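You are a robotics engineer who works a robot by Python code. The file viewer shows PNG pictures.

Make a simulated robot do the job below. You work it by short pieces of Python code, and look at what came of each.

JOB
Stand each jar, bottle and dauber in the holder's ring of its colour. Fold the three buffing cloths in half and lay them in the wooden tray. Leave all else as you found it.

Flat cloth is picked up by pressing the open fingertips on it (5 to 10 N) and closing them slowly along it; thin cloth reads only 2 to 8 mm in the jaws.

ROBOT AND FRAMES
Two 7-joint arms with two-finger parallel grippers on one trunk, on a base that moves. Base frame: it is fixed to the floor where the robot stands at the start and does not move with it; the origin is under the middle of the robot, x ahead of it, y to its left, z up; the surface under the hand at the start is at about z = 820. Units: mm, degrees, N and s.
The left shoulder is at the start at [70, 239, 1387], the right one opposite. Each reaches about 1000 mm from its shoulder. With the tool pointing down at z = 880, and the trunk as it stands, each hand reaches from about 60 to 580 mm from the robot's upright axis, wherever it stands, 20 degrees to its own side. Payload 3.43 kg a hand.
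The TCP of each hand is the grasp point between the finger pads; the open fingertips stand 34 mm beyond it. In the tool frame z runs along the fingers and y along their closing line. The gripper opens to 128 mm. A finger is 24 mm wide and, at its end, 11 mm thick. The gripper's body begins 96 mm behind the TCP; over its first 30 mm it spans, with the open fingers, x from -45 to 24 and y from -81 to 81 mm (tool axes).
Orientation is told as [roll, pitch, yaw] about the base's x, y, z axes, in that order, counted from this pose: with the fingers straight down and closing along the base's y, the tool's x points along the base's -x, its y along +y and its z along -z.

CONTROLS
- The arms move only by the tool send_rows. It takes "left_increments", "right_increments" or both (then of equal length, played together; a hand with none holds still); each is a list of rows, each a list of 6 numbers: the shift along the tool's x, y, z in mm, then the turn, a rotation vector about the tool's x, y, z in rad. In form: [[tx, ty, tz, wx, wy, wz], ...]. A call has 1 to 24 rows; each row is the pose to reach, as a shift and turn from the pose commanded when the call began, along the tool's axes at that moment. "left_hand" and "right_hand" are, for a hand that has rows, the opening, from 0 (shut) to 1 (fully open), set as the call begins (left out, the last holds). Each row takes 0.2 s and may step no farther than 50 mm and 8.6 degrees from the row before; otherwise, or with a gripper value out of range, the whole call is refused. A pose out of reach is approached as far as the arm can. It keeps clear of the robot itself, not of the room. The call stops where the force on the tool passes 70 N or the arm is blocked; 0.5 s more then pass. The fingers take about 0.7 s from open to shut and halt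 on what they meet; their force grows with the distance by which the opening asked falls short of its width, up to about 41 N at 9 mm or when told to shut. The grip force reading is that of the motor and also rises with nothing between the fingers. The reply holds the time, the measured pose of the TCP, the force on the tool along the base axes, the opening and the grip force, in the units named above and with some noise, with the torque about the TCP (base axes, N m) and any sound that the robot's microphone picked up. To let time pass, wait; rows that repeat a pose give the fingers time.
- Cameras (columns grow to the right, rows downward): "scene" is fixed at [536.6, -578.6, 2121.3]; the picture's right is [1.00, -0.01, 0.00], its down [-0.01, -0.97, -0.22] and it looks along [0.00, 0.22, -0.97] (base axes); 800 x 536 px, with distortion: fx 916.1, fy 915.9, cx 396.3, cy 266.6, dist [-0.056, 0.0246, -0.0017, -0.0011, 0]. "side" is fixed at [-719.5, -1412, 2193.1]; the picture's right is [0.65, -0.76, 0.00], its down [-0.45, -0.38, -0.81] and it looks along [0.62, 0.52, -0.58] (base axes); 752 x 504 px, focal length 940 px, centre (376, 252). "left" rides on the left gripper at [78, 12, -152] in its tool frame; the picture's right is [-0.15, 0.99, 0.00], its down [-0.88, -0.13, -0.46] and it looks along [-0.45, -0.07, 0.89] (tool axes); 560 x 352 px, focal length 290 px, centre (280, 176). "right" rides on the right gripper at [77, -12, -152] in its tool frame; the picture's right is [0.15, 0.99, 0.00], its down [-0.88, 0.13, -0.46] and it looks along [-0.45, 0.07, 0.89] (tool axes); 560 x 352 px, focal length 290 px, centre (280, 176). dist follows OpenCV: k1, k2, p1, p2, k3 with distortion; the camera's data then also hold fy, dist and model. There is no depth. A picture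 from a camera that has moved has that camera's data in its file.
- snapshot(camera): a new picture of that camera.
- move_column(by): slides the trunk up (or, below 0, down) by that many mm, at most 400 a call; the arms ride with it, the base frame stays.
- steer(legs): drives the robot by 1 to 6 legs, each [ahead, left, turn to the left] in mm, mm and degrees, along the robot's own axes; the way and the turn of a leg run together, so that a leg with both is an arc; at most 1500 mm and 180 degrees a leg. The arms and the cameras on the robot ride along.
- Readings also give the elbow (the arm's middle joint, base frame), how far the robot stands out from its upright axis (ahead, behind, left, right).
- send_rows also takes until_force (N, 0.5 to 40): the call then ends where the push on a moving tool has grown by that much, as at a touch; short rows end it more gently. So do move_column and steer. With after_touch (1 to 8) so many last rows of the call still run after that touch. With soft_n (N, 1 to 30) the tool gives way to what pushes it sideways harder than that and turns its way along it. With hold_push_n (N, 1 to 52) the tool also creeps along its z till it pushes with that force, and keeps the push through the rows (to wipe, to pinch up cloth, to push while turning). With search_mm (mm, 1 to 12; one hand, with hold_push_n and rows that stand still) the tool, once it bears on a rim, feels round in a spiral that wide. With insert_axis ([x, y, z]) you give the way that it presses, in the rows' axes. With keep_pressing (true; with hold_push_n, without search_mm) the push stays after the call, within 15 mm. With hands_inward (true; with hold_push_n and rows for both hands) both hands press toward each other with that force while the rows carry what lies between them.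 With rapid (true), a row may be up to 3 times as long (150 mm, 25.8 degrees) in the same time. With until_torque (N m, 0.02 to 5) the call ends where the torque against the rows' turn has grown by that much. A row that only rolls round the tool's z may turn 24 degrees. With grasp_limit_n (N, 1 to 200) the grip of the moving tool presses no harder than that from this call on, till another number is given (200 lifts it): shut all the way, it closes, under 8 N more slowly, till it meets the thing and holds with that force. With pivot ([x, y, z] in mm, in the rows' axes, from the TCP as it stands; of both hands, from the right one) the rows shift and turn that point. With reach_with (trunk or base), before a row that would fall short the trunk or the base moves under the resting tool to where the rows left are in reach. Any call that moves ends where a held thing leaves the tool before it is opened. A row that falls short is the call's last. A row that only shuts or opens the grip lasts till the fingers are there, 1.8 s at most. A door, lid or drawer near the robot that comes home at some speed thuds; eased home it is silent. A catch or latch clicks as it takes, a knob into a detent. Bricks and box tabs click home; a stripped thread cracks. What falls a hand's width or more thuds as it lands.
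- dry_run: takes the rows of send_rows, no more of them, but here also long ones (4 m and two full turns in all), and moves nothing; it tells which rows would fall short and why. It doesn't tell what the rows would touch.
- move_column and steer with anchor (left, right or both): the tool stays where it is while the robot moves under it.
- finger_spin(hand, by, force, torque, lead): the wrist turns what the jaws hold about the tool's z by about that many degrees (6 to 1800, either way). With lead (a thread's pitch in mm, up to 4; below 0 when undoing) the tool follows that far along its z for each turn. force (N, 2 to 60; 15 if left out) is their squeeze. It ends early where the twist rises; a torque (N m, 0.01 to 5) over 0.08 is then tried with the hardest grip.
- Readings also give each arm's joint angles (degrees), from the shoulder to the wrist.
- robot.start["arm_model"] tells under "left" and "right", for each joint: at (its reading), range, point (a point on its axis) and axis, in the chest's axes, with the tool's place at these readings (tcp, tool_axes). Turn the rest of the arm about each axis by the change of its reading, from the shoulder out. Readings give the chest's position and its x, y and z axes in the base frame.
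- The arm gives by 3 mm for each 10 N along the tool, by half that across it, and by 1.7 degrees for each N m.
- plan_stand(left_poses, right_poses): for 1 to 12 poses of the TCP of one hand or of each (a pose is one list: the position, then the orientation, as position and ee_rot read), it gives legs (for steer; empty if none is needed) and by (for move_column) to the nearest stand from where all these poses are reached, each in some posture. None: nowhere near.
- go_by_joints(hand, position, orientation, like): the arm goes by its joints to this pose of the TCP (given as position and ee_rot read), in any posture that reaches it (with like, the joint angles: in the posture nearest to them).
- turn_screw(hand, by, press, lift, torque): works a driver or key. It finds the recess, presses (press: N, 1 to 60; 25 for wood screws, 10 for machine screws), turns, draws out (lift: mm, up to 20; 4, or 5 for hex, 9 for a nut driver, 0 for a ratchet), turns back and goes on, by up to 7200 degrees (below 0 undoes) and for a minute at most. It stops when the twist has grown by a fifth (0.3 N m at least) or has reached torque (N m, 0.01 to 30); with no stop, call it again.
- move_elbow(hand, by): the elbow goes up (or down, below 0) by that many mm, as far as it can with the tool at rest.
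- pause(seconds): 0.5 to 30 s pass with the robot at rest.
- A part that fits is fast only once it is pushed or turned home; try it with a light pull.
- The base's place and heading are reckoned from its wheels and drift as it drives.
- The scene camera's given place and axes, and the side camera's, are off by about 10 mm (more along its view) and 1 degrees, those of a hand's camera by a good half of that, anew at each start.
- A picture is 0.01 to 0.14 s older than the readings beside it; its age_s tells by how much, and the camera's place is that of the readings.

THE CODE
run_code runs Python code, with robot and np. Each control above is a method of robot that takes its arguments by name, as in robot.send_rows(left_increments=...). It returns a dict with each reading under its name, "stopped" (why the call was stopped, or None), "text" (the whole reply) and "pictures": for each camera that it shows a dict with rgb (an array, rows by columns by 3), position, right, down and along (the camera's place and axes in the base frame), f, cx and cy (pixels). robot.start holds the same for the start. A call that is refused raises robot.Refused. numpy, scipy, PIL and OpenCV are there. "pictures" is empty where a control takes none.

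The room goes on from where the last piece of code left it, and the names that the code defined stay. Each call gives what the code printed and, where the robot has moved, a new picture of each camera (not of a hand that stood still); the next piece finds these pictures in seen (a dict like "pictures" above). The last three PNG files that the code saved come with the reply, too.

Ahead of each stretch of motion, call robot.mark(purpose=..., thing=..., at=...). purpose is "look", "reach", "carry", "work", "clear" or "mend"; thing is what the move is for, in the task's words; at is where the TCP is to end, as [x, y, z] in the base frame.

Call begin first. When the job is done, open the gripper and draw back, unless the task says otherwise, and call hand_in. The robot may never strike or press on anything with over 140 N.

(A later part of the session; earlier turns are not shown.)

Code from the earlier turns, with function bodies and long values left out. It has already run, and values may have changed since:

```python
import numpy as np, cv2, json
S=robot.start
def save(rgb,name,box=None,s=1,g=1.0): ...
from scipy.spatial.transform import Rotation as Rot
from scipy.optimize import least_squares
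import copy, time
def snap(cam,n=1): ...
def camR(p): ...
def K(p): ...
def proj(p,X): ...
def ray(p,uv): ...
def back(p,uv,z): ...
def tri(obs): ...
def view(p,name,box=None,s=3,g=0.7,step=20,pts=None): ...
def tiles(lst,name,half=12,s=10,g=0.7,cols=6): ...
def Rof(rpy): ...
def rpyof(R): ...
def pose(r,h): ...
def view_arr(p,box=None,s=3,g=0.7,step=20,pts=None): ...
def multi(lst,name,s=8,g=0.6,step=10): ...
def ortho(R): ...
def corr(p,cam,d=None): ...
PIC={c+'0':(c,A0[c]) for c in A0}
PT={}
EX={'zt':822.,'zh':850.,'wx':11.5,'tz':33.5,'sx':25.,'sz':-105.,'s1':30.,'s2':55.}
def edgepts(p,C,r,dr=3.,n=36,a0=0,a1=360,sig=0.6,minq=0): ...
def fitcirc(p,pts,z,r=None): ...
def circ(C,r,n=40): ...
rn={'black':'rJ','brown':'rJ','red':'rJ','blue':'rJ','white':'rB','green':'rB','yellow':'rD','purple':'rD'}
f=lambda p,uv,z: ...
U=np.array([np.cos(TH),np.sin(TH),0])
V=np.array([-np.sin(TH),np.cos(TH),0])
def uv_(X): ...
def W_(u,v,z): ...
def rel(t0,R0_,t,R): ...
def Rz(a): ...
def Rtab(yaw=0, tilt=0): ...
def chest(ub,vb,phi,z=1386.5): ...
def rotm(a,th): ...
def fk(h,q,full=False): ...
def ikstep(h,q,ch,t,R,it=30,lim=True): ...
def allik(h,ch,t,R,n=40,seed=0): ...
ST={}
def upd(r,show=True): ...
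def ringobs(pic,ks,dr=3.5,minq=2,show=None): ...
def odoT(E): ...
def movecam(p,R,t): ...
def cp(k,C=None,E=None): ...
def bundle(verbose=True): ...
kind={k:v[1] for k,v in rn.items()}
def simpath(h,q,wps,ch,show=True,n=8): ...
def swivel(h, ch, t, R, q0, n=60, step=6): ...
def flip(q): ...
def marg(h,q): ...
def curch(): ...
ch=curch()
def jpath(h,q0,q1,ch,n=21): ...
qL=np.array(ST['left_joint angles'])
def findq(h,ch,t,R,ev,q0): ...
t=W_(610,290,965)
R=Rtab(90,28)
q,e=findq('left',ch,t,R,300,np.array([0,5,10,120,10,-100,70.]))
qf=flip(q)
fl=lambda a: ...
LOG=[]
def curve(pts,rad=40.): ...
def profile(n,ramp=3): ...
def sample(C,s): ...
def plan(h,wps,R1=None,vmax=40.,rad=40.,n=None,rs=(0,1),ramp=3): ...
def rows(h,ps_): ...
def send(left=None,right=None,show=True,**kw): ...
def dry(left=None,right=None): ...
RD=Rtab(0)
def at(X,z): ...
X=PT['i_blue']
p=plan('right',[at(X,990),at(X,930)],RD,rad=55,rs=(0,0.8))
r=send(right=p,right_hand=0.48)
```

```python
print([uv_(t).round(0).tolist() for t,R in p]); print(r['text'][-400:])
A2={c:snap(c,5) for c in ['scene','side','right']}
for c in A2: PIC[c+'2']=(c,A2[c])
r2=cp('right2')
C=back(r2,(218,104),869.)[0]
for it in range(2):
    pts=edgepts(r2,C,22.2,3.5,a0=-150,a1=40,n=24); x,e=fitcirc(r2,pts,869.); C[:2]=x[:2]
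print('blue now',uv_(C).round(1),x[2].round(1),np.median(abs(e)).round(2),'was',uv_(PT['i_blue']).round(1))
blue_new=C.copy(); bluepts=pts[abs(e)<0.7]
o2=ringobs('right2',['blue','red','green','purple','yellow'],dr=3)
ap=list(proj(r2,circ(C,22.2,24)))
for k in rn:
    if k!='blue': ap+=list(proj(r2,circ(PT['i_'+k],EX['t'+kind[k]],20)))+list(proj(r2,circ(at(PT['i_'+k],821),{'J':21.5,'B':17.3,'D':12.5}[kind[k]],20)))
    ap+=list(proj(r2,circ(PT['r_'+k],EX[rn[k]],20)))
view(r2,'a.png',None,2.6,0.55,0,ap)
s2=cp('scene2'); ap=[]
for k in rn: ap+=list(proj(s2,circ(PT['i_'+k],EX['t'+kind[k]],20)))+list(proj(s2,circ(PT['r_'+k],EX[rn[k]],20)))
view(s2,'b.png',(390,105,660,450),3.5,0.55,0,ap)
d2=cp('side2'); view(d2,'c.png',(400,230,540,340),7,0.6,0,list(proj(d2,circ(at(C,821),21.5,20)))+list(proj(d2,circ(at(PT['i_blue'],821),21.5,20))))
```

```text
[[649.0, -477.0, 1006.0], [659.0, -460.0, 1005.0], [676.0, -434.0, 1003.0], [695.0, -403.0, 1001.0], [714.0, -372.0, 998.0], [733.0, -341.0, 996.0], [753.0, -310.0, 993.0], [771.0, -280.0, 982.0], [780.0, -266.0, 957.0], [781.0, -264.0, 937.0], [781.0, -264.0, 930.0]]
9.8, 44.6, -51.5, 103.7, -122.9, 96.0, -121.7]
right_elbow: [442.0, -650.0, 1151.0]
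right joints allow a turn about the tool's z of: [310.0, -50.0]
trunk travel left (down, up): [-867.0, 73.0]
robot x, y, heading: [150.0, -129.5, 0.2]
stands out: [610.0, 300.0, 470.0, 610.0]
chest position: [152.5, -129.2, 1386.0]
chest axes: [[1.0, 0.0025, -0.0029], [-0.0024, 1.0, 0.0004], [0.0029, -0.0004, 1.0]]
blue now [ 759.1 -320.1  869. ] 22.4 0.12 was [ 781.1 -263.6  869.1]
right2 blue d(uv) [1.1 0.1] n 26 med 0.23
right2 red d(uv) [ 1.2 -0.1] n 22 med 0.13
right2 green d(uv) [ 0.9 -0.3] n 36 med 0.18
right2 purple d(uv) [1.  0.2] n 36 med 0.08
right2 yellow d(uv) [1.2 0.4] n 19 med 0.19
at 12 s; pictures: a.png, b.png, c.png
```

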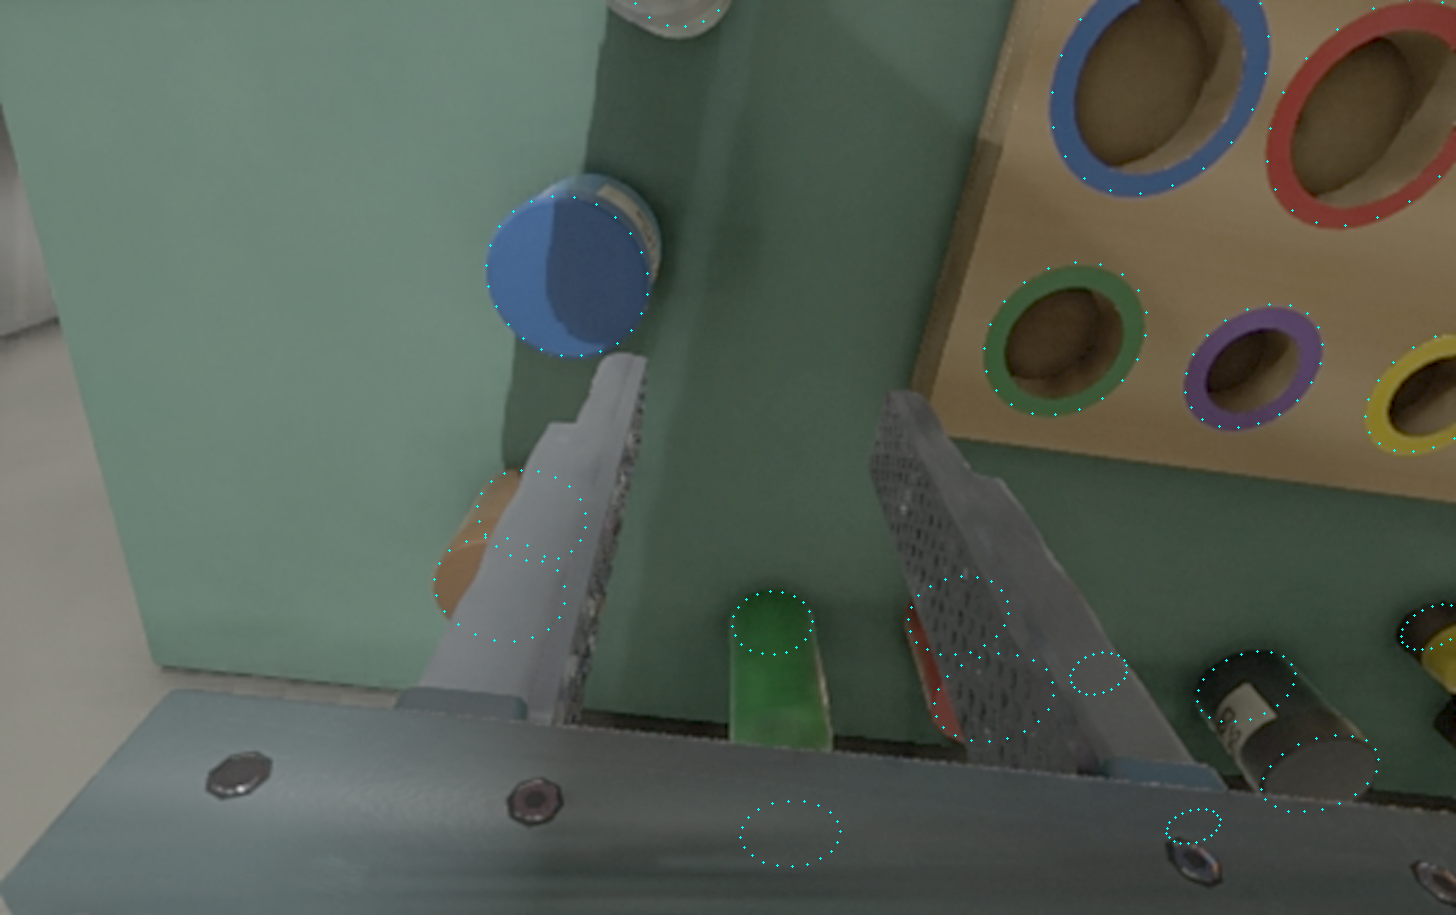

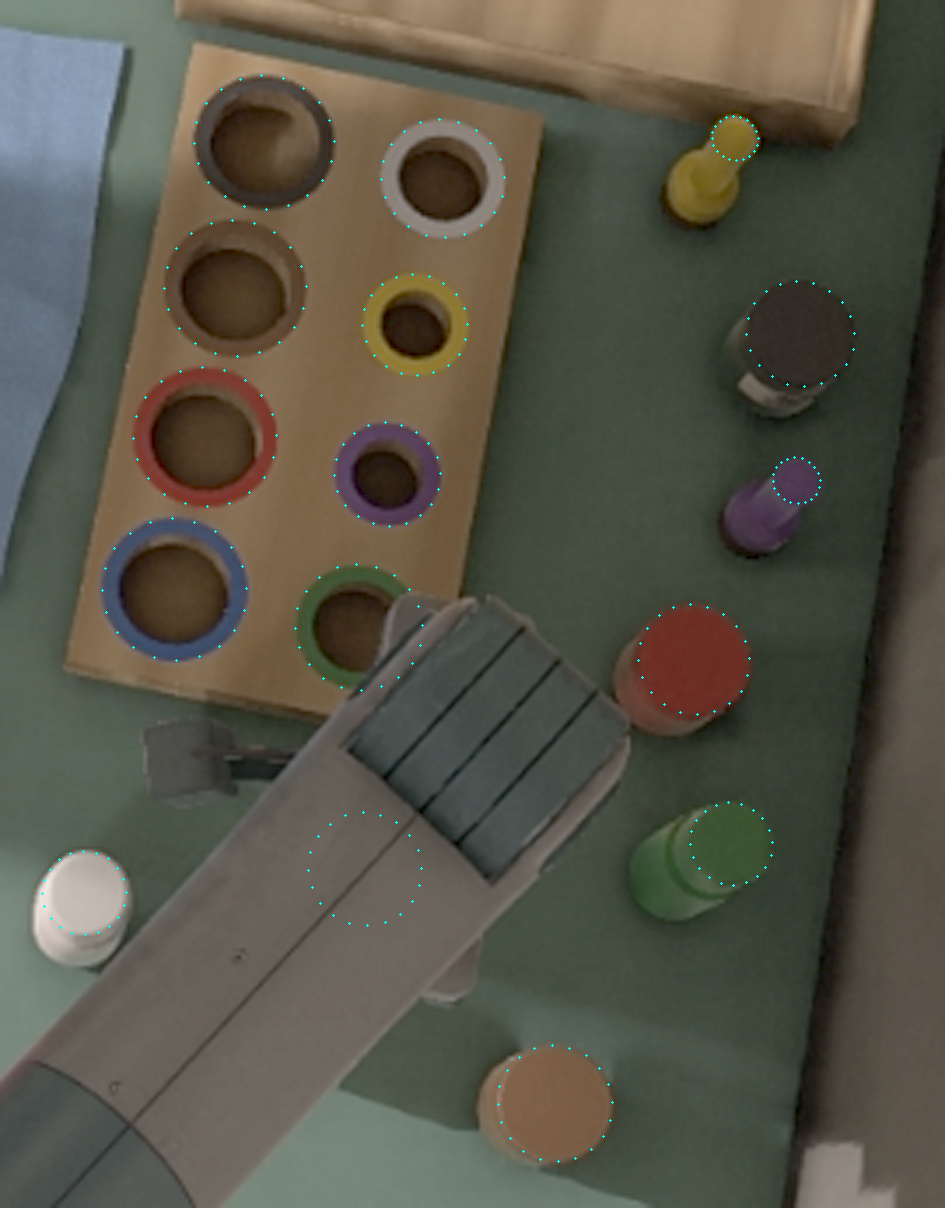

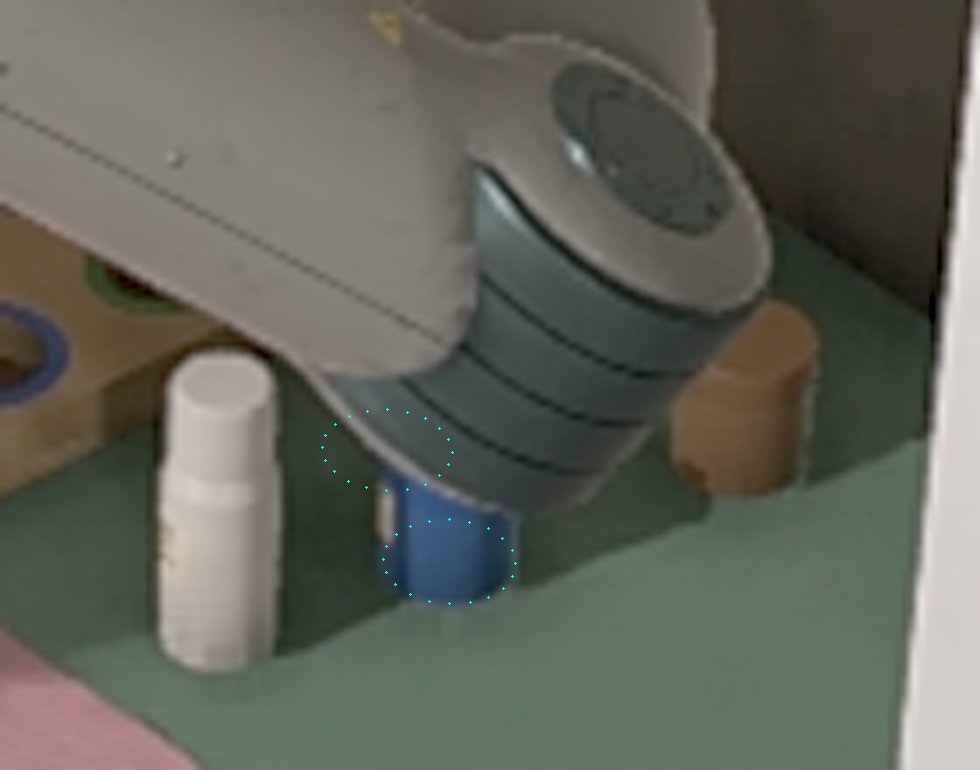

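```python
X=blue_new
p=plan('right',[at(X,928),at(X,881)],RD,rad=22,vmax=25)
print(len(p))
robot.mark(purpose='reach',thing='blue jar',at=fl(at(X,881)))
r=send(right=p)
q=corr(r['pictures']['right'],'right')
pts=edgepts(q,at(X,869),22.2,3.5,a0=-180,a1=180,n=36); x,e=fitcirc(q,pts,869.,22.3); print('jar rel TCP',uv_(at(x,869)-ST['right_position']).round(1),np.median(abs(e)))
view(q,'a.png',(150,40,450,280),4,0.55,0,proj(q,circ(at(X,869),22.3,24)))
```

```text
7
t=13.5 stopped=None chest z=1386.3 {"right joints allow a turn about the tool's z of": [330.0, -50.0]}
  right: uvz=[759.8, -320.3, 880.6] err=[0.7, -0.2, -0.4] rot=[0.0, 0.0, -12.8] F=[0.1, 0.2, 0.2] M=[-0.04, 0.04, 0.01] w=61.2 gf=0.1
     q=[32.6, 50.1, -50.8, 102.7, -124.4, 87.7, -126.2] elbow=[536.0, -575.0, 1150.0]
Traceback (most recent call last):
  File "code24", line 7, in <module>
    q=corr(r['pictures']['right'],'right')
           ~~~~~~~~~~~~~^^^^^^^^^
KeyError: 'right'
at 13 s; pictures: scene, right, side
```

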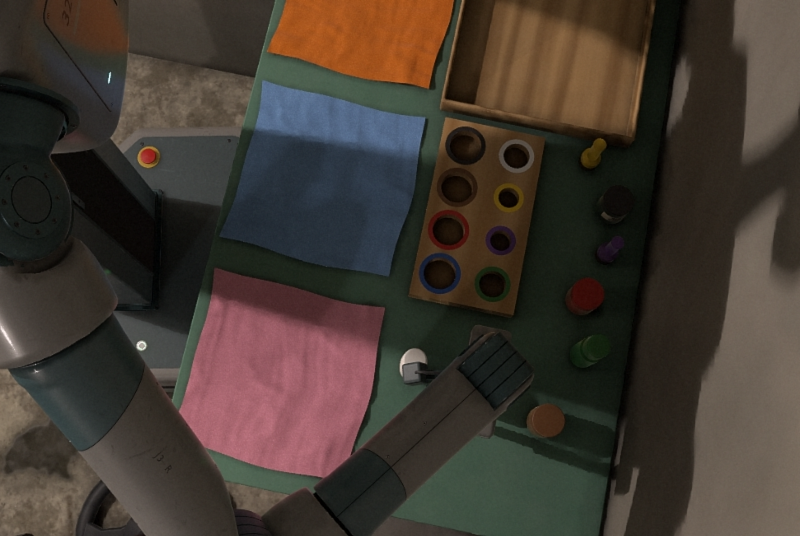

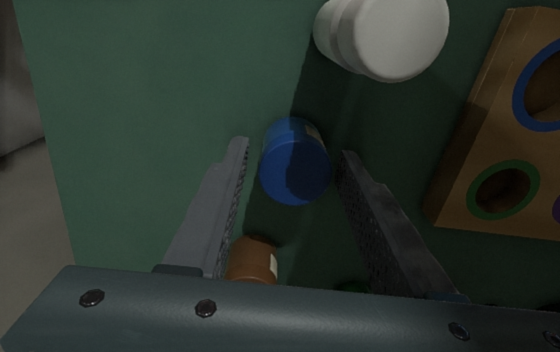

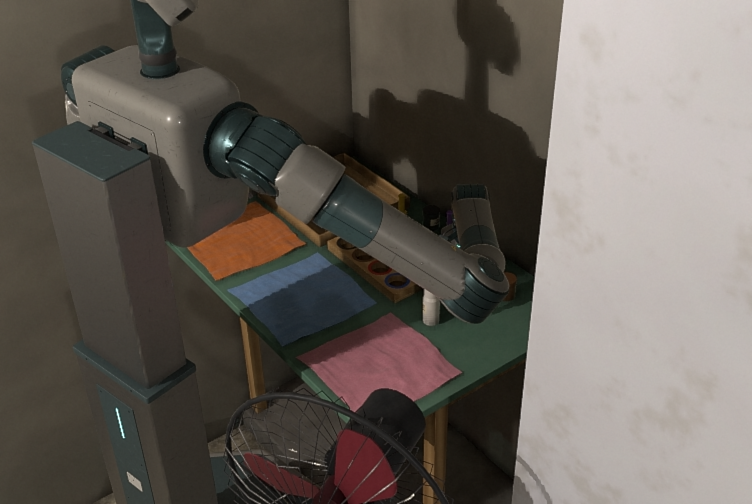

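```python
NP=[3]
def look(cam,n=4):
    k=f"{cam}{NP[0]}_"; NP[0]+=1; PIC[k]=(cam,snap(cam,n)); return k,cp(k)
def topfit(q,C,r,dr=3.5,a0=-130,a1=100,n=30,fixr=True):
    C=np.array(C,float)
    for it in range(2):
        pts=edgepts(q,C,r,dr if it==0 else 2.,a0=a0,a1=a1,n=n); x,e=fitcirc(q,pts,C[2],r if fixr else None); C[:2]=x[:2]
    return C,x[2],pts,e
def hold(h,n=1): return [pose(ST,h)]*n
def stay(h,opening,n=1,**kw):
    r=robot.send_rows(**{h+'_increments':[[0.]*6]*n,h+'_hand':opening},**kw); upd(r,False)
    print(f"t={r['t']} stopped={r['stopped']} uvz={uv_(r[h+'_position']).round(1).tolist()} F={r[h+'_force']} w={r[h+'_grip_width']} gf={r[h+'_grip_force']}",{k:r[k] for k in r if k not in S and 'allow' not in k}); return r
k3,q=look('right'); C,rr,pts,e=topfit(q,at(blue_new,869),22.3,fixr=False); print('before',uv_(C).round(1),rr.round(1),np.median(abs(e)).round(2))
r=stay('right',0.0,grasp_limit_n=15)
k4,q=look('right'); C,rr,pts,e=topfit(q,at(blue_new,869),22.3,fixr=False); print('after',uv_(C).round(1),rr.round(1),np.median(abs(e)).round(2),'rel',uv_(C-ST['right_position']).round(1))
view(q,'a.png',(150,40,450,280),4,0.55,0,pts)
```

```text
before [ 759.2 -319.9  869. ] 22.5 0.23
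t=15.3 stopped=None uvz=[759.6, -320.1, 880.3] F=[0.0, 0.9, 0.3] w=43.8 gf=12.2 {'left_mean force': [-0.8, 0.31, -0.12], 'right_mean force': [-0.01, 0.32, 0.32]}
after [ 759.4 -320.   869. ] 22.3 0.19 rel [ -0.2   0.1 -11.3]
at 15 s; pictures: scene, right, side, a.png
```

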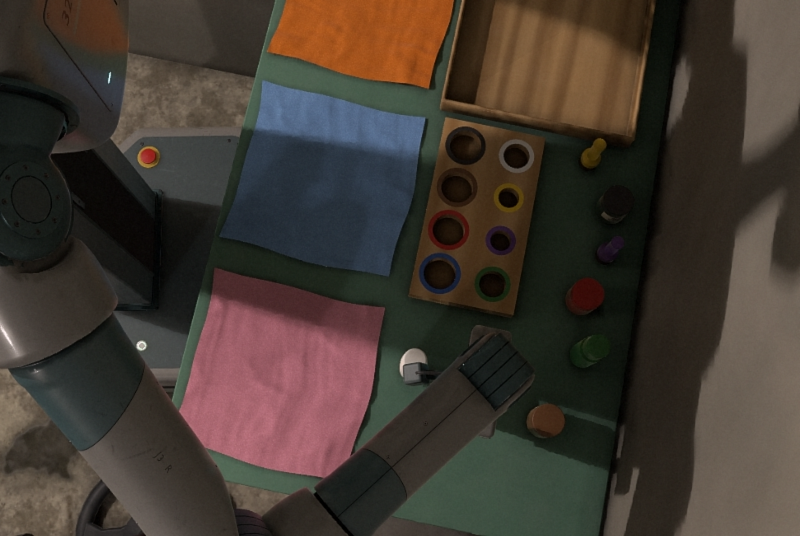

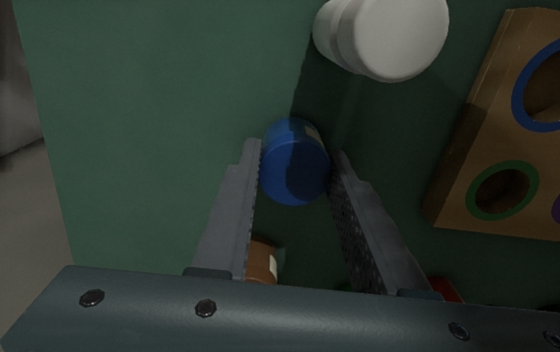

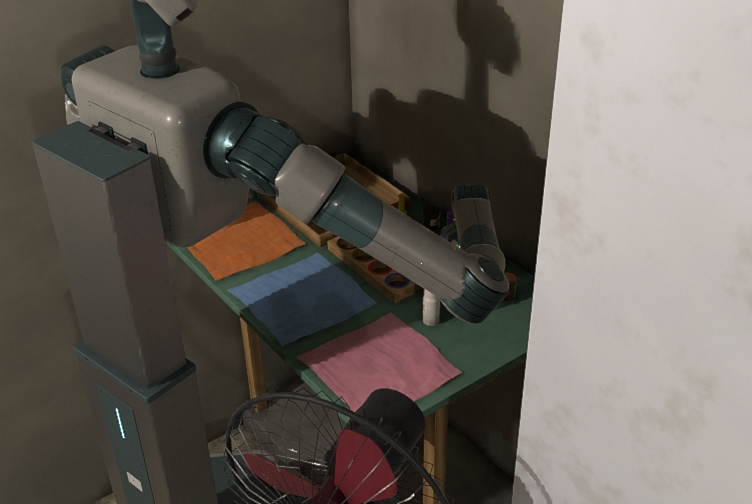

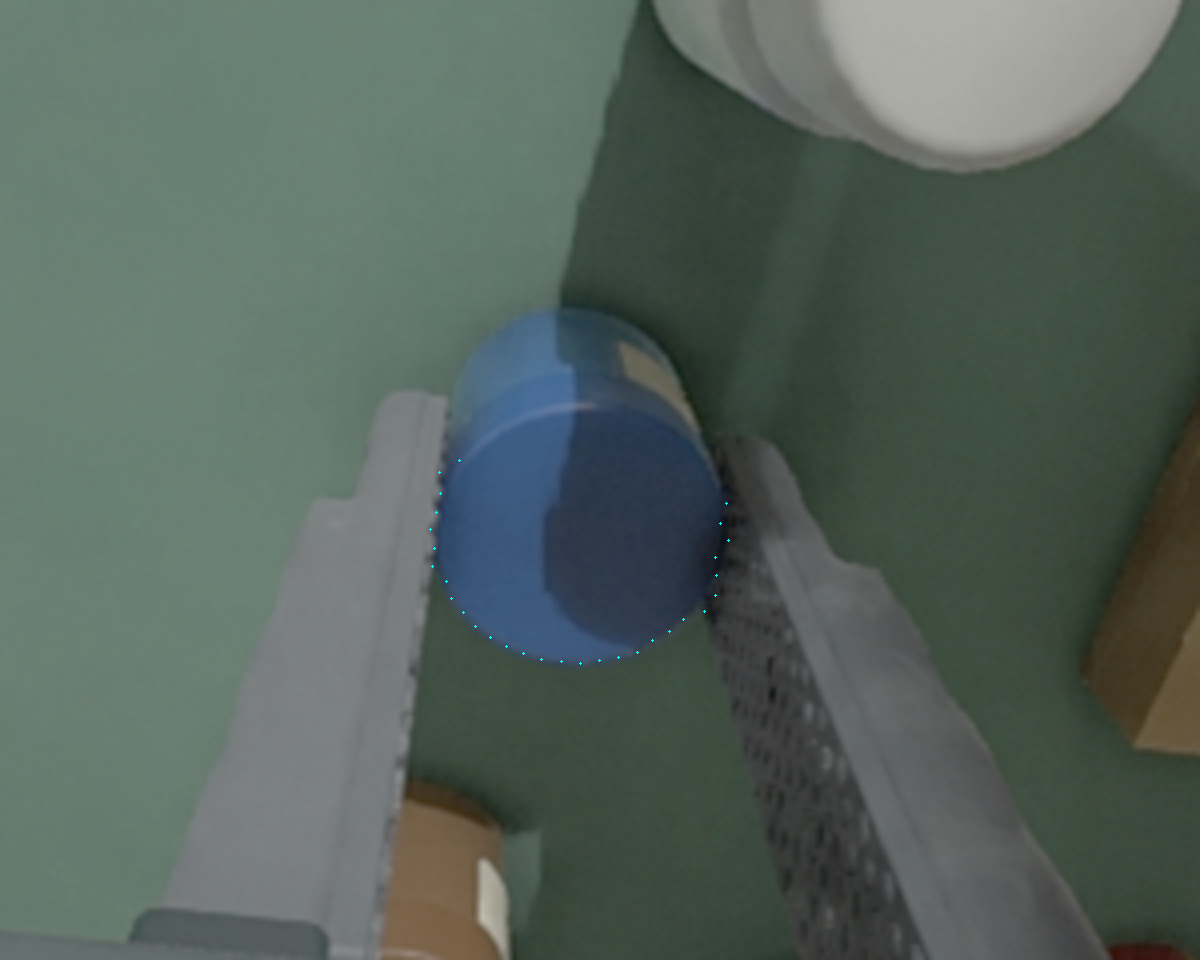

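```python
BIAS=0.9*U
t0=np.array(ST['right_position']); G=PT['r_blue']+BIAS
p=plan('right',[at(t0,935),W_(740,-240,938),at(G,936),at(G,912)],RD,rad=35,vmax=35)
print(len(p),dry(right=p))
robot.mark(purpose='carry',thing='blue jar to the blue ring',at=fl(at(G,885)))
r=send(right=p)
def arcfit(q,C,r,a0,a1,dr=3.,n=24):
    return topfit(q,C,r,dr,a0,a1,n)
k5,q=look('right'); o=ringobs(k5,['red','green','purple','brown','yellow'],dr=2.5)
tcp=np.array(ST['right_position'])
C,rr,pts,e=arcfit(q,PT['r_blue'],29.3,100,240); print('ring',uv_(C).round(1),np.median(abs(e)).round(2),'ring-TCP',uv_(C-tcp).round(1))
C2,rr,pts2,e=topfit(q,at(tcp,tcp[2]-11.3),22.3,a0=-80,a1=55); print('jar top',uv_(C2-tcp).round(1))
view(q,'a.png',(150,30,450,270),4.5,0.55,0,list(pts)+list(pts2)+list(proj(q,circ(at(tcp,tcp[2]-59.8),21.3,30))))
```

```text
10 every row is in reach
t=17.9 stopped=None chest z=1386.4 {"right joints allow a turn about the tool's z of": [290.0, -80.0]}
  right: uvz=[687.9, -163.3, 912.0] err=[-0.2, 0.7, 0.0] rot=[0.0, -0.1, -12.8] F=[0.0, 0.5, -1.1] M=[-0.1, 0.01, 0.01] w=43.8 gf=11.7
     q=[38.4, 36.5, -60.2, 113.9, -128.8, 99.5, -104.1] elbow=[578.0, -484.0, 1114.0]
right5_ red d(uv) [1.1 0.2] n 28 med 0.29
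right5_ green d(uv) [ 1.  -0.5] n 26 med 0.21
right5_ purple d(uv) [ 1.6 -0.1] n 19 med 0.56
right5_ brown d(uv) [1.1 0.5] n 31 med 0.37
right5_ yellow d(uv) [1.4 0.5] n 24 med 0.14
ring [ 688.2 -164.2  843.8] 0.04 ring-TCP [  0.2  -0.9 -68.2]
jar top [ 59.    2.  -11.3]
at 18 s; pictures: scene, right, side, a.png
```

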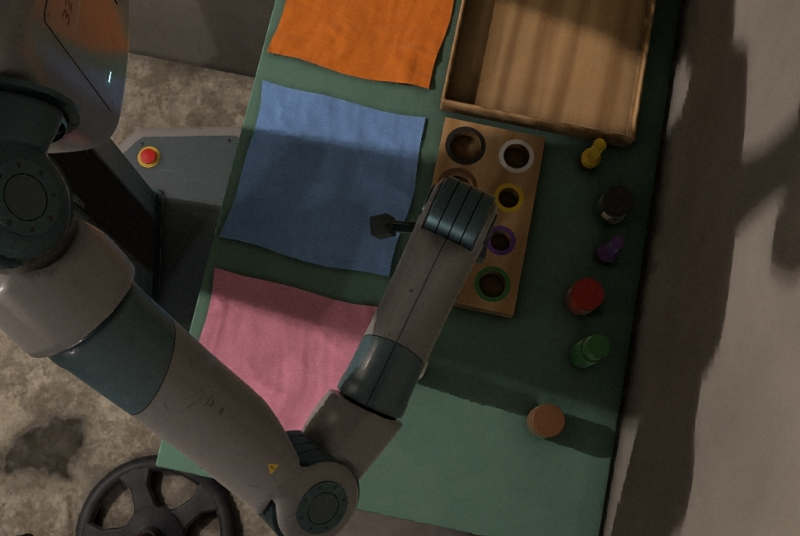

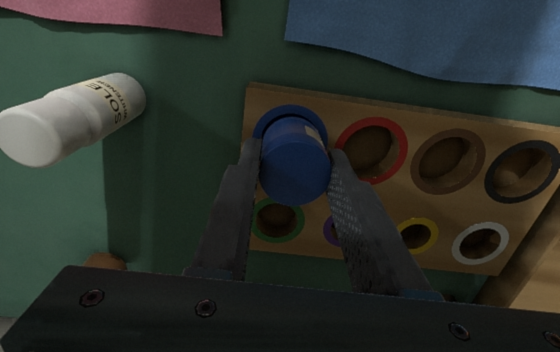

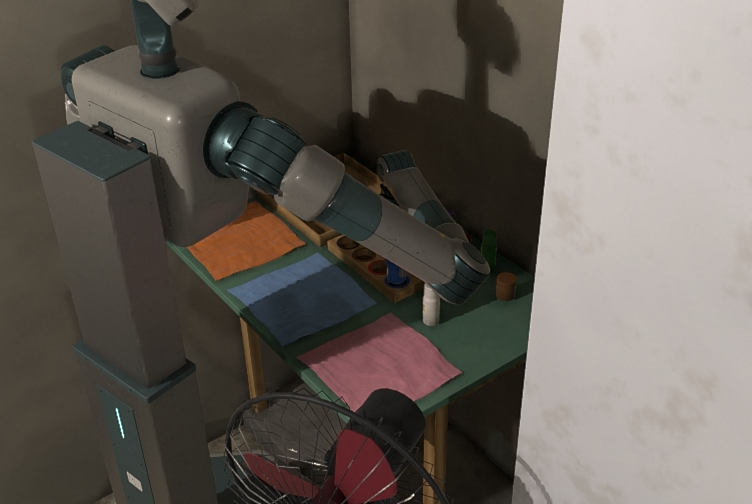

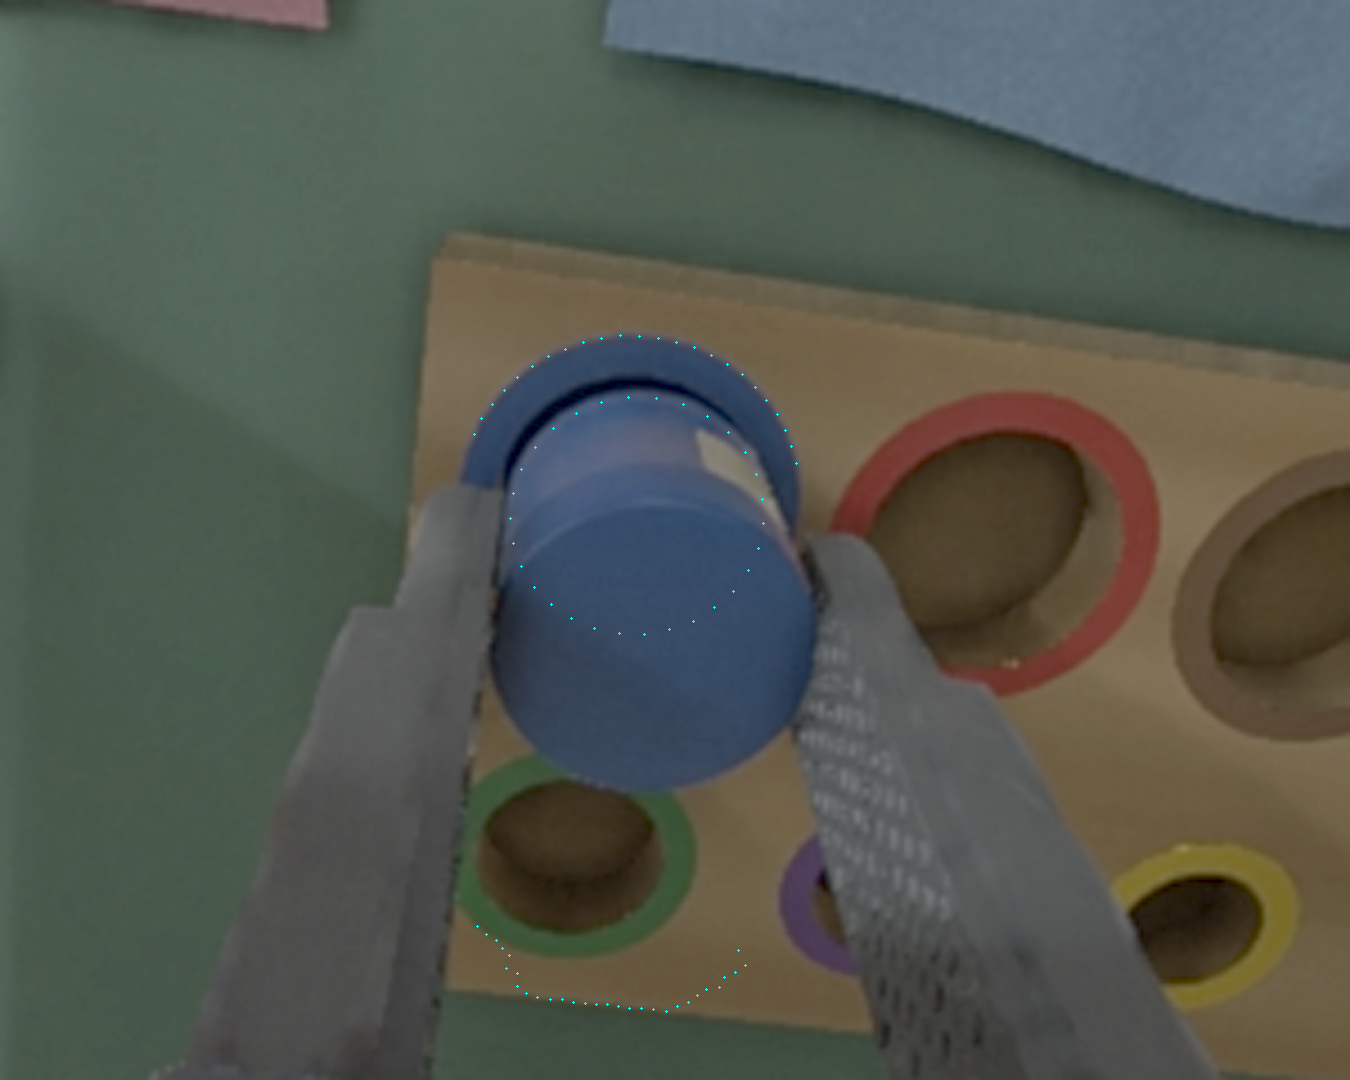

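```python
def fitcirc(p,pts,z,r=None,c0=None):
    W=back(p,pts,z)[:,:2]
    f=lambda x:np.linalg.norm(W-x[:2],axis=1)-(x[2] if r is None else r)
    s=least_squares(f,np.r_[W.mean(0) if c0 is None else c0[:2],20. if r is None else r],loss='cauchy',f_scale=0.4)
    return s.x,f(s.x)
def topfit(q,C,r,dr=3.5,a0=-130,a1=100,n=30,fixr=True):
    C=np.array(C,float)
    for it in range(2):
        pts=edgepts(q,C,r,dr if it==0 else 2.,a0=a0,a1=a1,n=n); x,e=fitcirc(q,pts,C[2],r if fixr else None,C); C[:2]=x[:2]
    return C,x[2],pts,e
C2,rr,pts2,e=topfit(q,at(tcp,tcp[2]-11.3),22.3,a0=-80,a1=55); print('jar top',uv_(C2-tcp).round(1))
G=tcp+0.5*U-0.9*V
p=[(at(G,z),RD) for z in (908,903,898,893,888,885,882,879)]
r=send(right=p,until_force=5)
```

```text
jar top [  0.3  -0.  -11.3]
t=19.9 stopped=stopped in row 7 (right hand): the force on the tool changed by as much as was asked; the commanded pose now lies on the row's line, as far along as the tool got chest z=1386.3 {"right joints allow a turn about the tool's z of": [300.0, -80.0], 'stopped in row 7 (right hand)': "the force on the tool changed by as much as was asked; the commanded pose now lies on the row's line, as far along as the tool got"}
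  right: uvz=[688.9, -164.6, 888.1] err=[0.4, -0.4, 9.1] rot=[0.0, -0.1, -13.1] F=[0.0, 0.0, 0.2] M=[-0.01, -0.01, 0.0] w=43.8 gf=11.9
     q=[37.1, 36.4, -61.4, 111.4, -130.6, 96.6, -105.1] elbow=[573.0, -484.0, 1108.0]
at 20 s; pictures: scene, right, side
```

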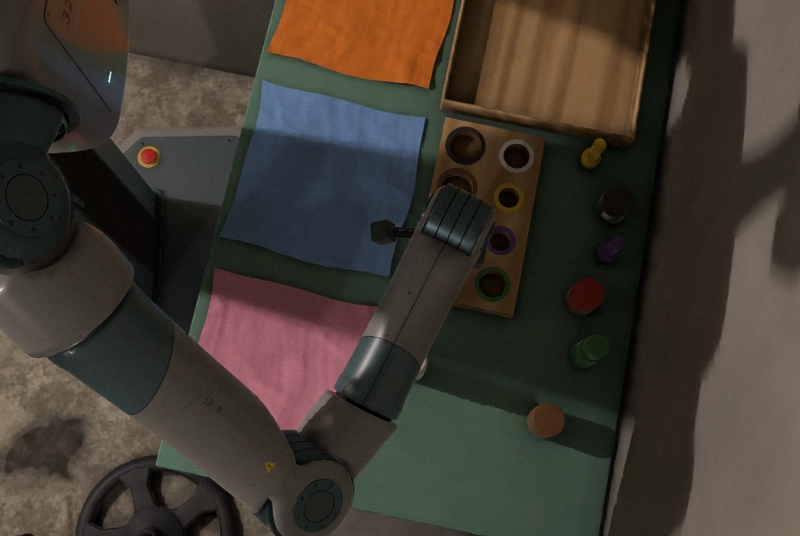

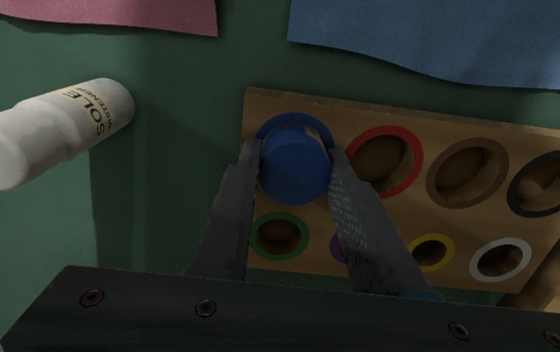

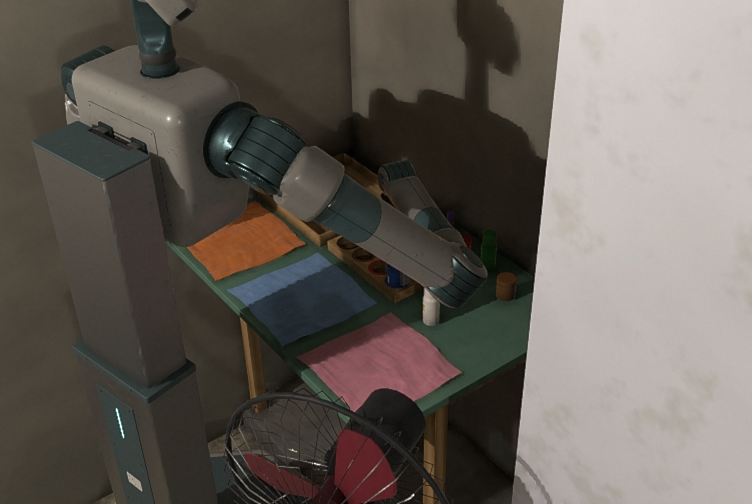

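```python
TOPZ={'J':869.,'B':921.,'D':898.3}; TOPR={'J':22.3,'B':15.6,'D':9.3}
def release(k,w):
    robot.mark(purpose='clear',thing=k,at=fl(np.array(ST['right_position'])+[0,0,45]))
    return stay('right',w/128.)
def seeitem(k,X,name=None):
    kk,q=look('right'); kd=kind[k]
    C,rr,pts,e=topfit(q,at(X,TOPZ[kd]),TOPR[kd],3.,a0=-125,a1=100,n=30,fixr=False)
    ok=(np.abs(e)<0.6).sum()
    print(k,'seen',uv_(C).round(1),'shift',uv_(C-X)[:2].round(1),'r',round(rr,1),'inliers',ok)
    if name: view(q,name,(150,30,450,270),3,0.55,0,pts)
    return C,rr,ok,kk
release('blue jar',54)
t0=np.array(ST['right_position']); X=PT['i_red']+BIAS
p=plan('right',[at(t0,945),at(X,945),at(X,918)],RD,rad=35,vmax=42)
print(len(p),dry(right=p))
robot.mark(purpose='reach',thing='red jar',at=fl(at(X,880)))
r=send(right=p)
C,rr,ok,kk=seeitem('red',X,'a.png')
```

```text
t=20.2 stopped=None uvz=[688.7, -164.7, 888.1] F=[-0.1, 0.1, 0.4] w=53.8 gf=0.1 {'left_mean force': [-0.25, 0.1, -0.11], 'right_mean force': [0.15, 0.09, 0.22]}
10 every row is in reach
t=22.7 stopped=None chest z=1386.4 {"right joints allow a turn about the tool's z of": [320.0, -40.0]}
  right: uvz=[895.5, -154.4, 918.4] err=[0.3, 0.5, 0.4] rot=[0.0, 0.1, -13.1] F=[-0.1, 0.2, 0.3] M=[-0.05, -0.02, 0.0] w=53.8 gf=0.0
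     q=[54.0, 26.2, -59.1, 72.5, -124.2, 91.3, -129.8] elbow=[655.0, -396.0, 1167.0]
red seen [ 895.7 -155.7  869. ] shift [ 0.5 -0.7] r 22.5 inliers 28
at 23 s; pictures: scene, right, side, a.png
```

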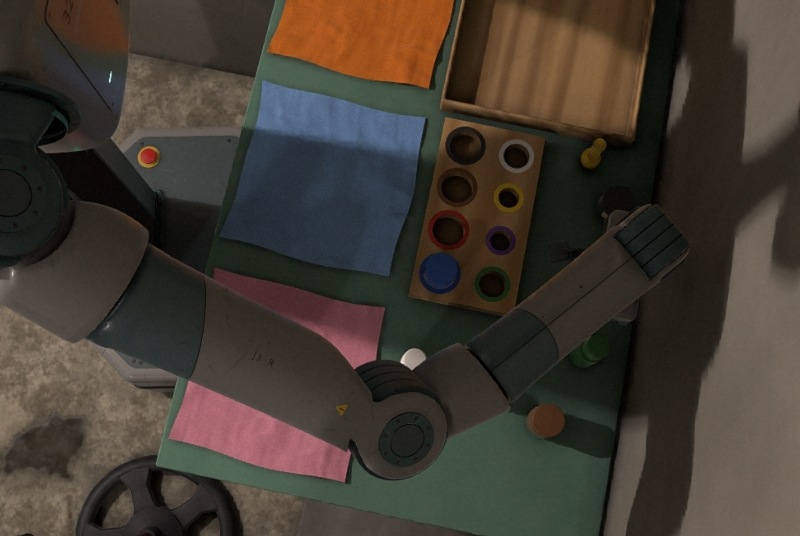

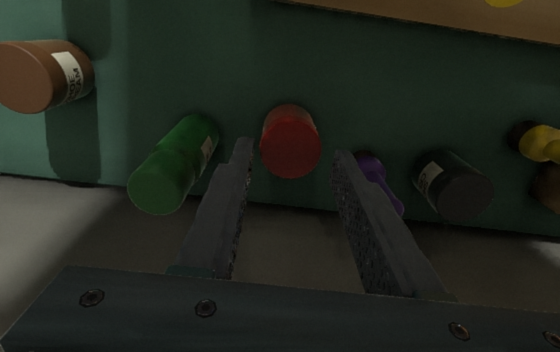

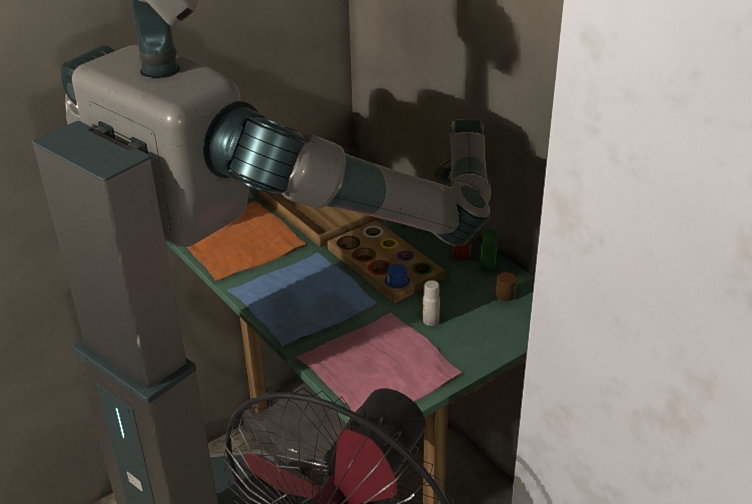

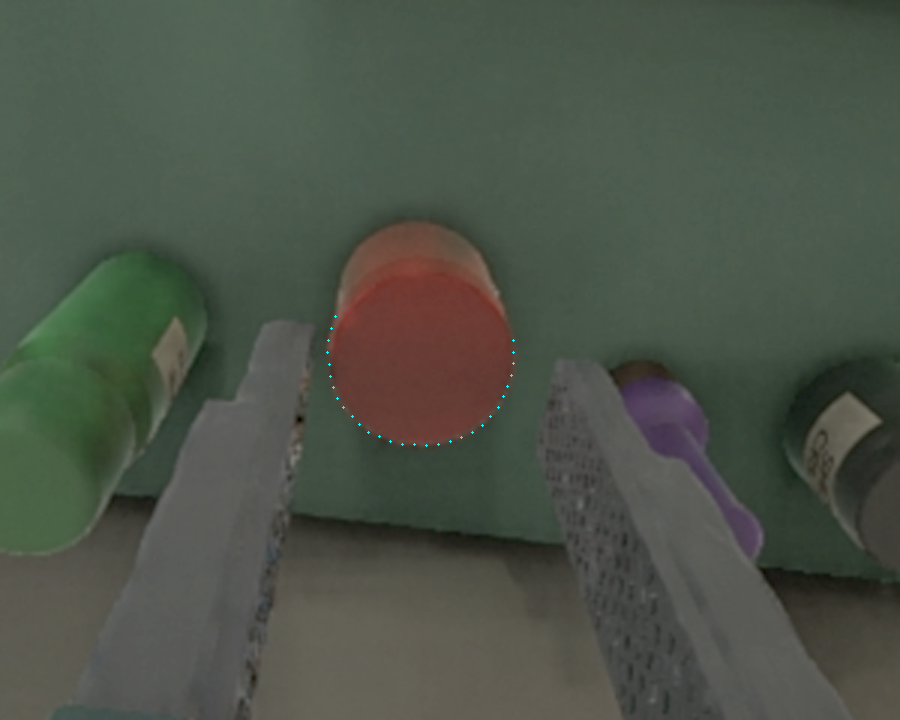

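```python
HELD={}
def grasp(k,C,z,name,lim=15):
    p=plan('right',[at(C,ST['right_position'][2]-10),at(C,z)],RD,rad=8,vmax=25,ramp=2)
    r=send(right=p); assert r['stopped'] is None and np.abs(r['right_force']).max()<3
    r=stay('right',0.0,grasp_limit_n=lim)
    tcp=np.array(ST['right_position']); HELD.update(k=k,z=tcp[2],off=(C-tcp)@U,w=r['right_grip_width'])
def carry(k,name,vias,zc):
    t0=np.array(ST['right_position']); G=PT['r_'+k]+1.1*U-HELD['off']*U
    zh=HELD['z']+31.5
    p=plan('right',[at(t0,zc)]+vias+[at(G,zc),at(G,zh)],RD,rad=35,vmax=38)
    d=dry(right=p); print(len(p),d); assert d.startswith('every')
    robot.mark(purpose='carry',thing=name+' to the '+k+' ring',at=fl(at(G,HELD['z']+7.5)))
    return send(right=p)
def align(k,name='a.png'):
    kk,q=look('right'); tcp=np.array(ST['right_position']); kd=kind[k]
    C,rr,pts,e=topfit(q,PT['r_'+k]+U,EX[rn[k]],2.5,105,235,24)
    ztop=tcp[2]-(HELD['z']-TOPZ[kd]); zb=tcp[2]-(HELD['z']-821.)
    C2,r2,pts2,e2=topfit(q,at(tcp+HELD['off']*U,ztop),TOPR[kd],2.5,a0=-80,a1=55)
    rb={'J':21.5,'B':17.3,'D':12.8}[kd]
    C3,r3,pts3,e3=topfit(q,at(tcp+HELD['off']*U,zb),rb,1.8,a0=115,a1=220,n=16)
    print('ring',uv_(C).round(1),'vs model',uv_(C-PT['r_'+k])[:2].round(1),'rel',uv_(C-tcp)[:2].round(1),np.median(abs(e)).round(2),'| top rel',uv_(C2-tcp)[:2].round(1),np.median(abs(e2)).round(2),'| bottom rel',uv_(C3-tcp)[:2].round(1),np.median(abs(e3)).round(2),'off',round(HELD['off'],1))
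    view(q,name,(200,70,400,250),5,0.55,0,list(pts)+list(pts2)+list(pts3))
    return C,C2,C3
def insert(G):
    z0=ST['right_position'][2]; z1=HELD['z']+3
    p=[(at(G,z),RD) for z in np.linspace(z0-3.5,z1,7)]
    r=send(right=p,until_force=4,show=False); dz=r['right_position'][2]-HELD['z']
    print('insert',r['stopped'] and r['stopped'][:40],uv_(r['right_position']).round(1),'floor at +',round(dz,1),r['right_force'],r['right_moment']); return dz
grasp('red',C,879.5,'red jar'); assert 41<HELD['w']<46
r=carry('red','red jar',[],940)
Cr,Ct,Cb=align('red')
```

```text
t=23.7 stopped=None chest z=1386.4 {"right joints allow a turn about the tool's z of": [320.0, -40.0]}
  right: uvz=[895.9, -155.9, 879.4] err=[0.2, -0.2, -0.1] rot=[-0.1, -0.1, -12.6] F=[0.1, 0.1, 0.5] M=[-0.01, 0.03, 0.0] w=53.8 gf=0.1
     q=[52.3, 25.1, -60.6, 68.2, -125.3, 86.7, -132.1] elbow=[649.0, -388.0, 1155.0]
t=25.2 stopped=None uvz=[896.0, -155.6, 878.8] F=[0.0, -0.3, 0.7] w=44.0 gf=12.4 {'left_mean force': [-0.36, -0.03, -0.08], 'right_mean force': [0.08, 0.0, 0.45]}
11 every row is in reach
t=27.9 stopped=None chest z=1386.5 {"right joints allow a turn about the tool's z of": [290.0, -80.0]}
  right: uvz=[688.2, -98.5, 910.7] err=[-0.3, 0.5, 0.4] rot=[-0.1, 0.0, -12.6] F=[0.1, 0.0, -1.0] M=[0.02, 0.02, 0.01] w=44.0 gf=12.5
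     q=[43.7, 29.3, -66.5, 109.0, -128.5, 99.2, -99.3] elbow=[607.0, -427.0, 1115.0]
ring [688.1 -99.3 843.9] vs model [ 1.1 -0.3] rel [-0.1 -0.8] 0.08 | top rel [-0.5  0.1] 0.09 | bottom rel [-1.7 -0.3] 0.08 off -0.4
at 28 s; pictures: scene, right, side, a.png
```

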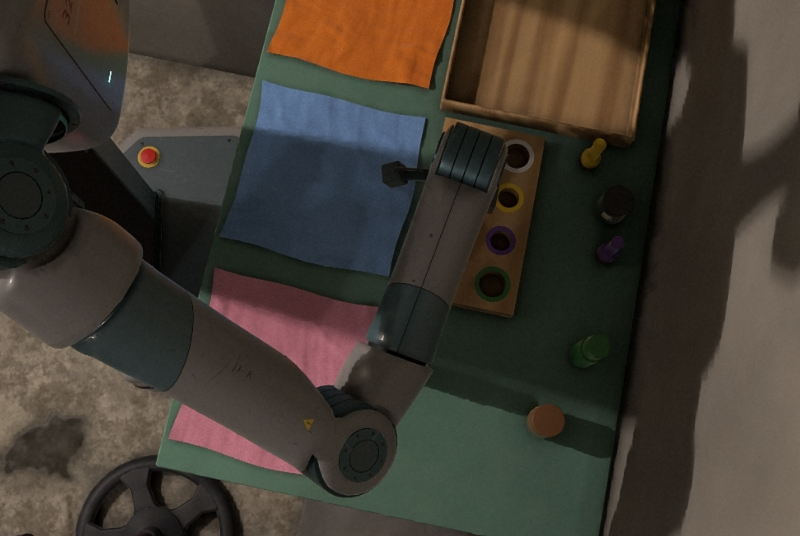

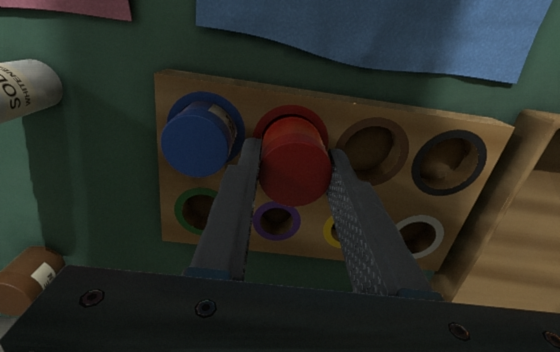

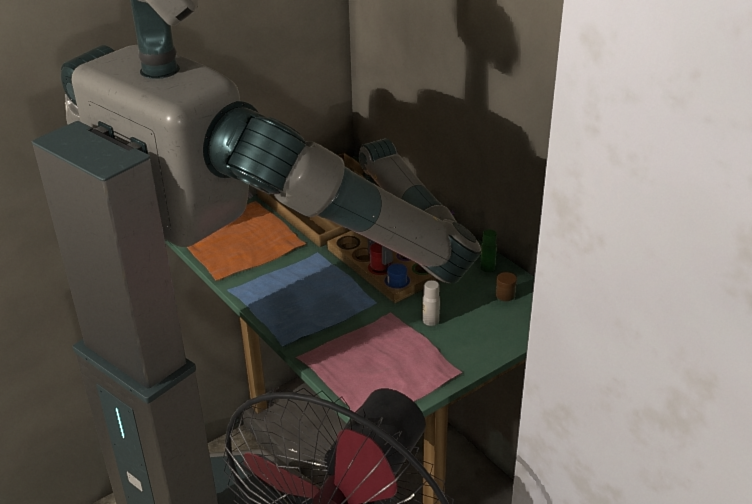

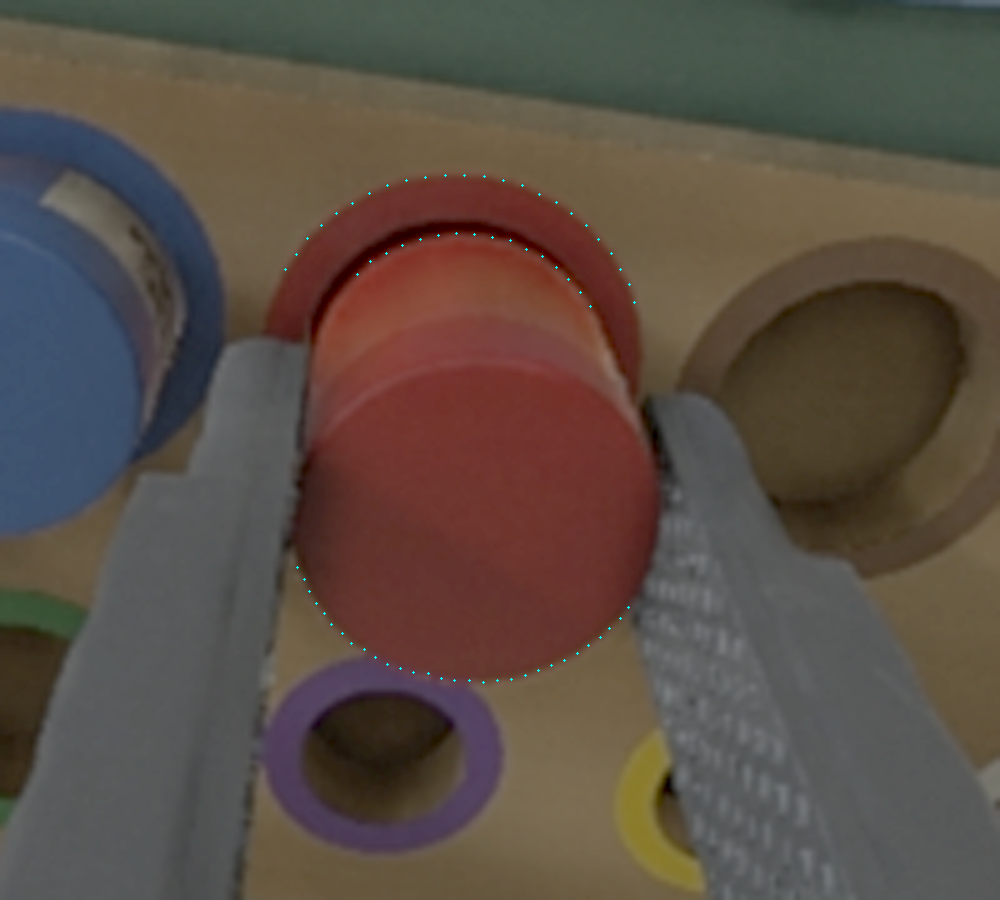

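```python
def target(Cr,Ct,Cb,bb=1.0):
    tcp=np.array(ST['right_position']); o=0.5*(Ct-tcp)+0.5*(Cb-tcp+bb*U); o=(o@U)*U
    return Cr-o
dz=insert(target(Cr,Ct,Cb)); assert dz<10
release('red jar',54)
def goto(k,name,zt,zh,vias=[],w=None,zg=880):
    t0=np.array(ST['right_position']); X=PT['i_'+k]+1.1*U-0.4*V
    p=plan('right',[at(t0,zt)]+vias+[at(X,zt),at(X,zh)],RD,rad=35,vmax=44)
    d=dry(right=p); print(len(p),d); assert d.startswith('every')
    robot.mark(purpose='reach',thing=name,at=fl(at(X,zg)))
    r=send(right=p,**({} if w is None else {'right_hand':w/128.}))
    return X
X=goto('brown','brown jar',945,918)
C,rr,ok,kk=seeitem('brown',X,'a.png')
```

```text
insert stopped in row 7 (right hand): the force [689.  -99.5 886.4] floor at + 7.6 [0.5, -0.3, 0.1] [-0.03, 0.06, 0.02]
t=31.0 stopped=None uvz=[688.6, -100.0, 886.7] F=[0.3, 0.0, 0.3] w=54.0 gf=0.1 {'left_mean force': [-0.35, 0.32, -0.25], 'right_mean force': [0.23, 0.05, 0.23]}
11 every row is in reach
t=33.7 stopped=None chest z=1386.7 {"right joints allow a turn about the tool's z of": [340.0, -30.0]}
  right: uvz=[871.2, -338.7, 918.4] err=[0.4, -0.5, 0.4] rot=[0.2, 0.1, -13.0] F=[0.3, 0.3, 0.2] M=[-0.04, 0.06, 0.01] w=54.0 gf=0.0
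     q=[49.3, 47.6, -59.4, 83.4, -115.7, 85.2, -137.3] elbow=[601.0, -545.0, 1198.0]
brown seen [ 870.5 -338.3  869. ] shift [-0.2 -0.1] r 22.6 inliers 29
at 34 s; pictures: scene, right, side, a.png
```

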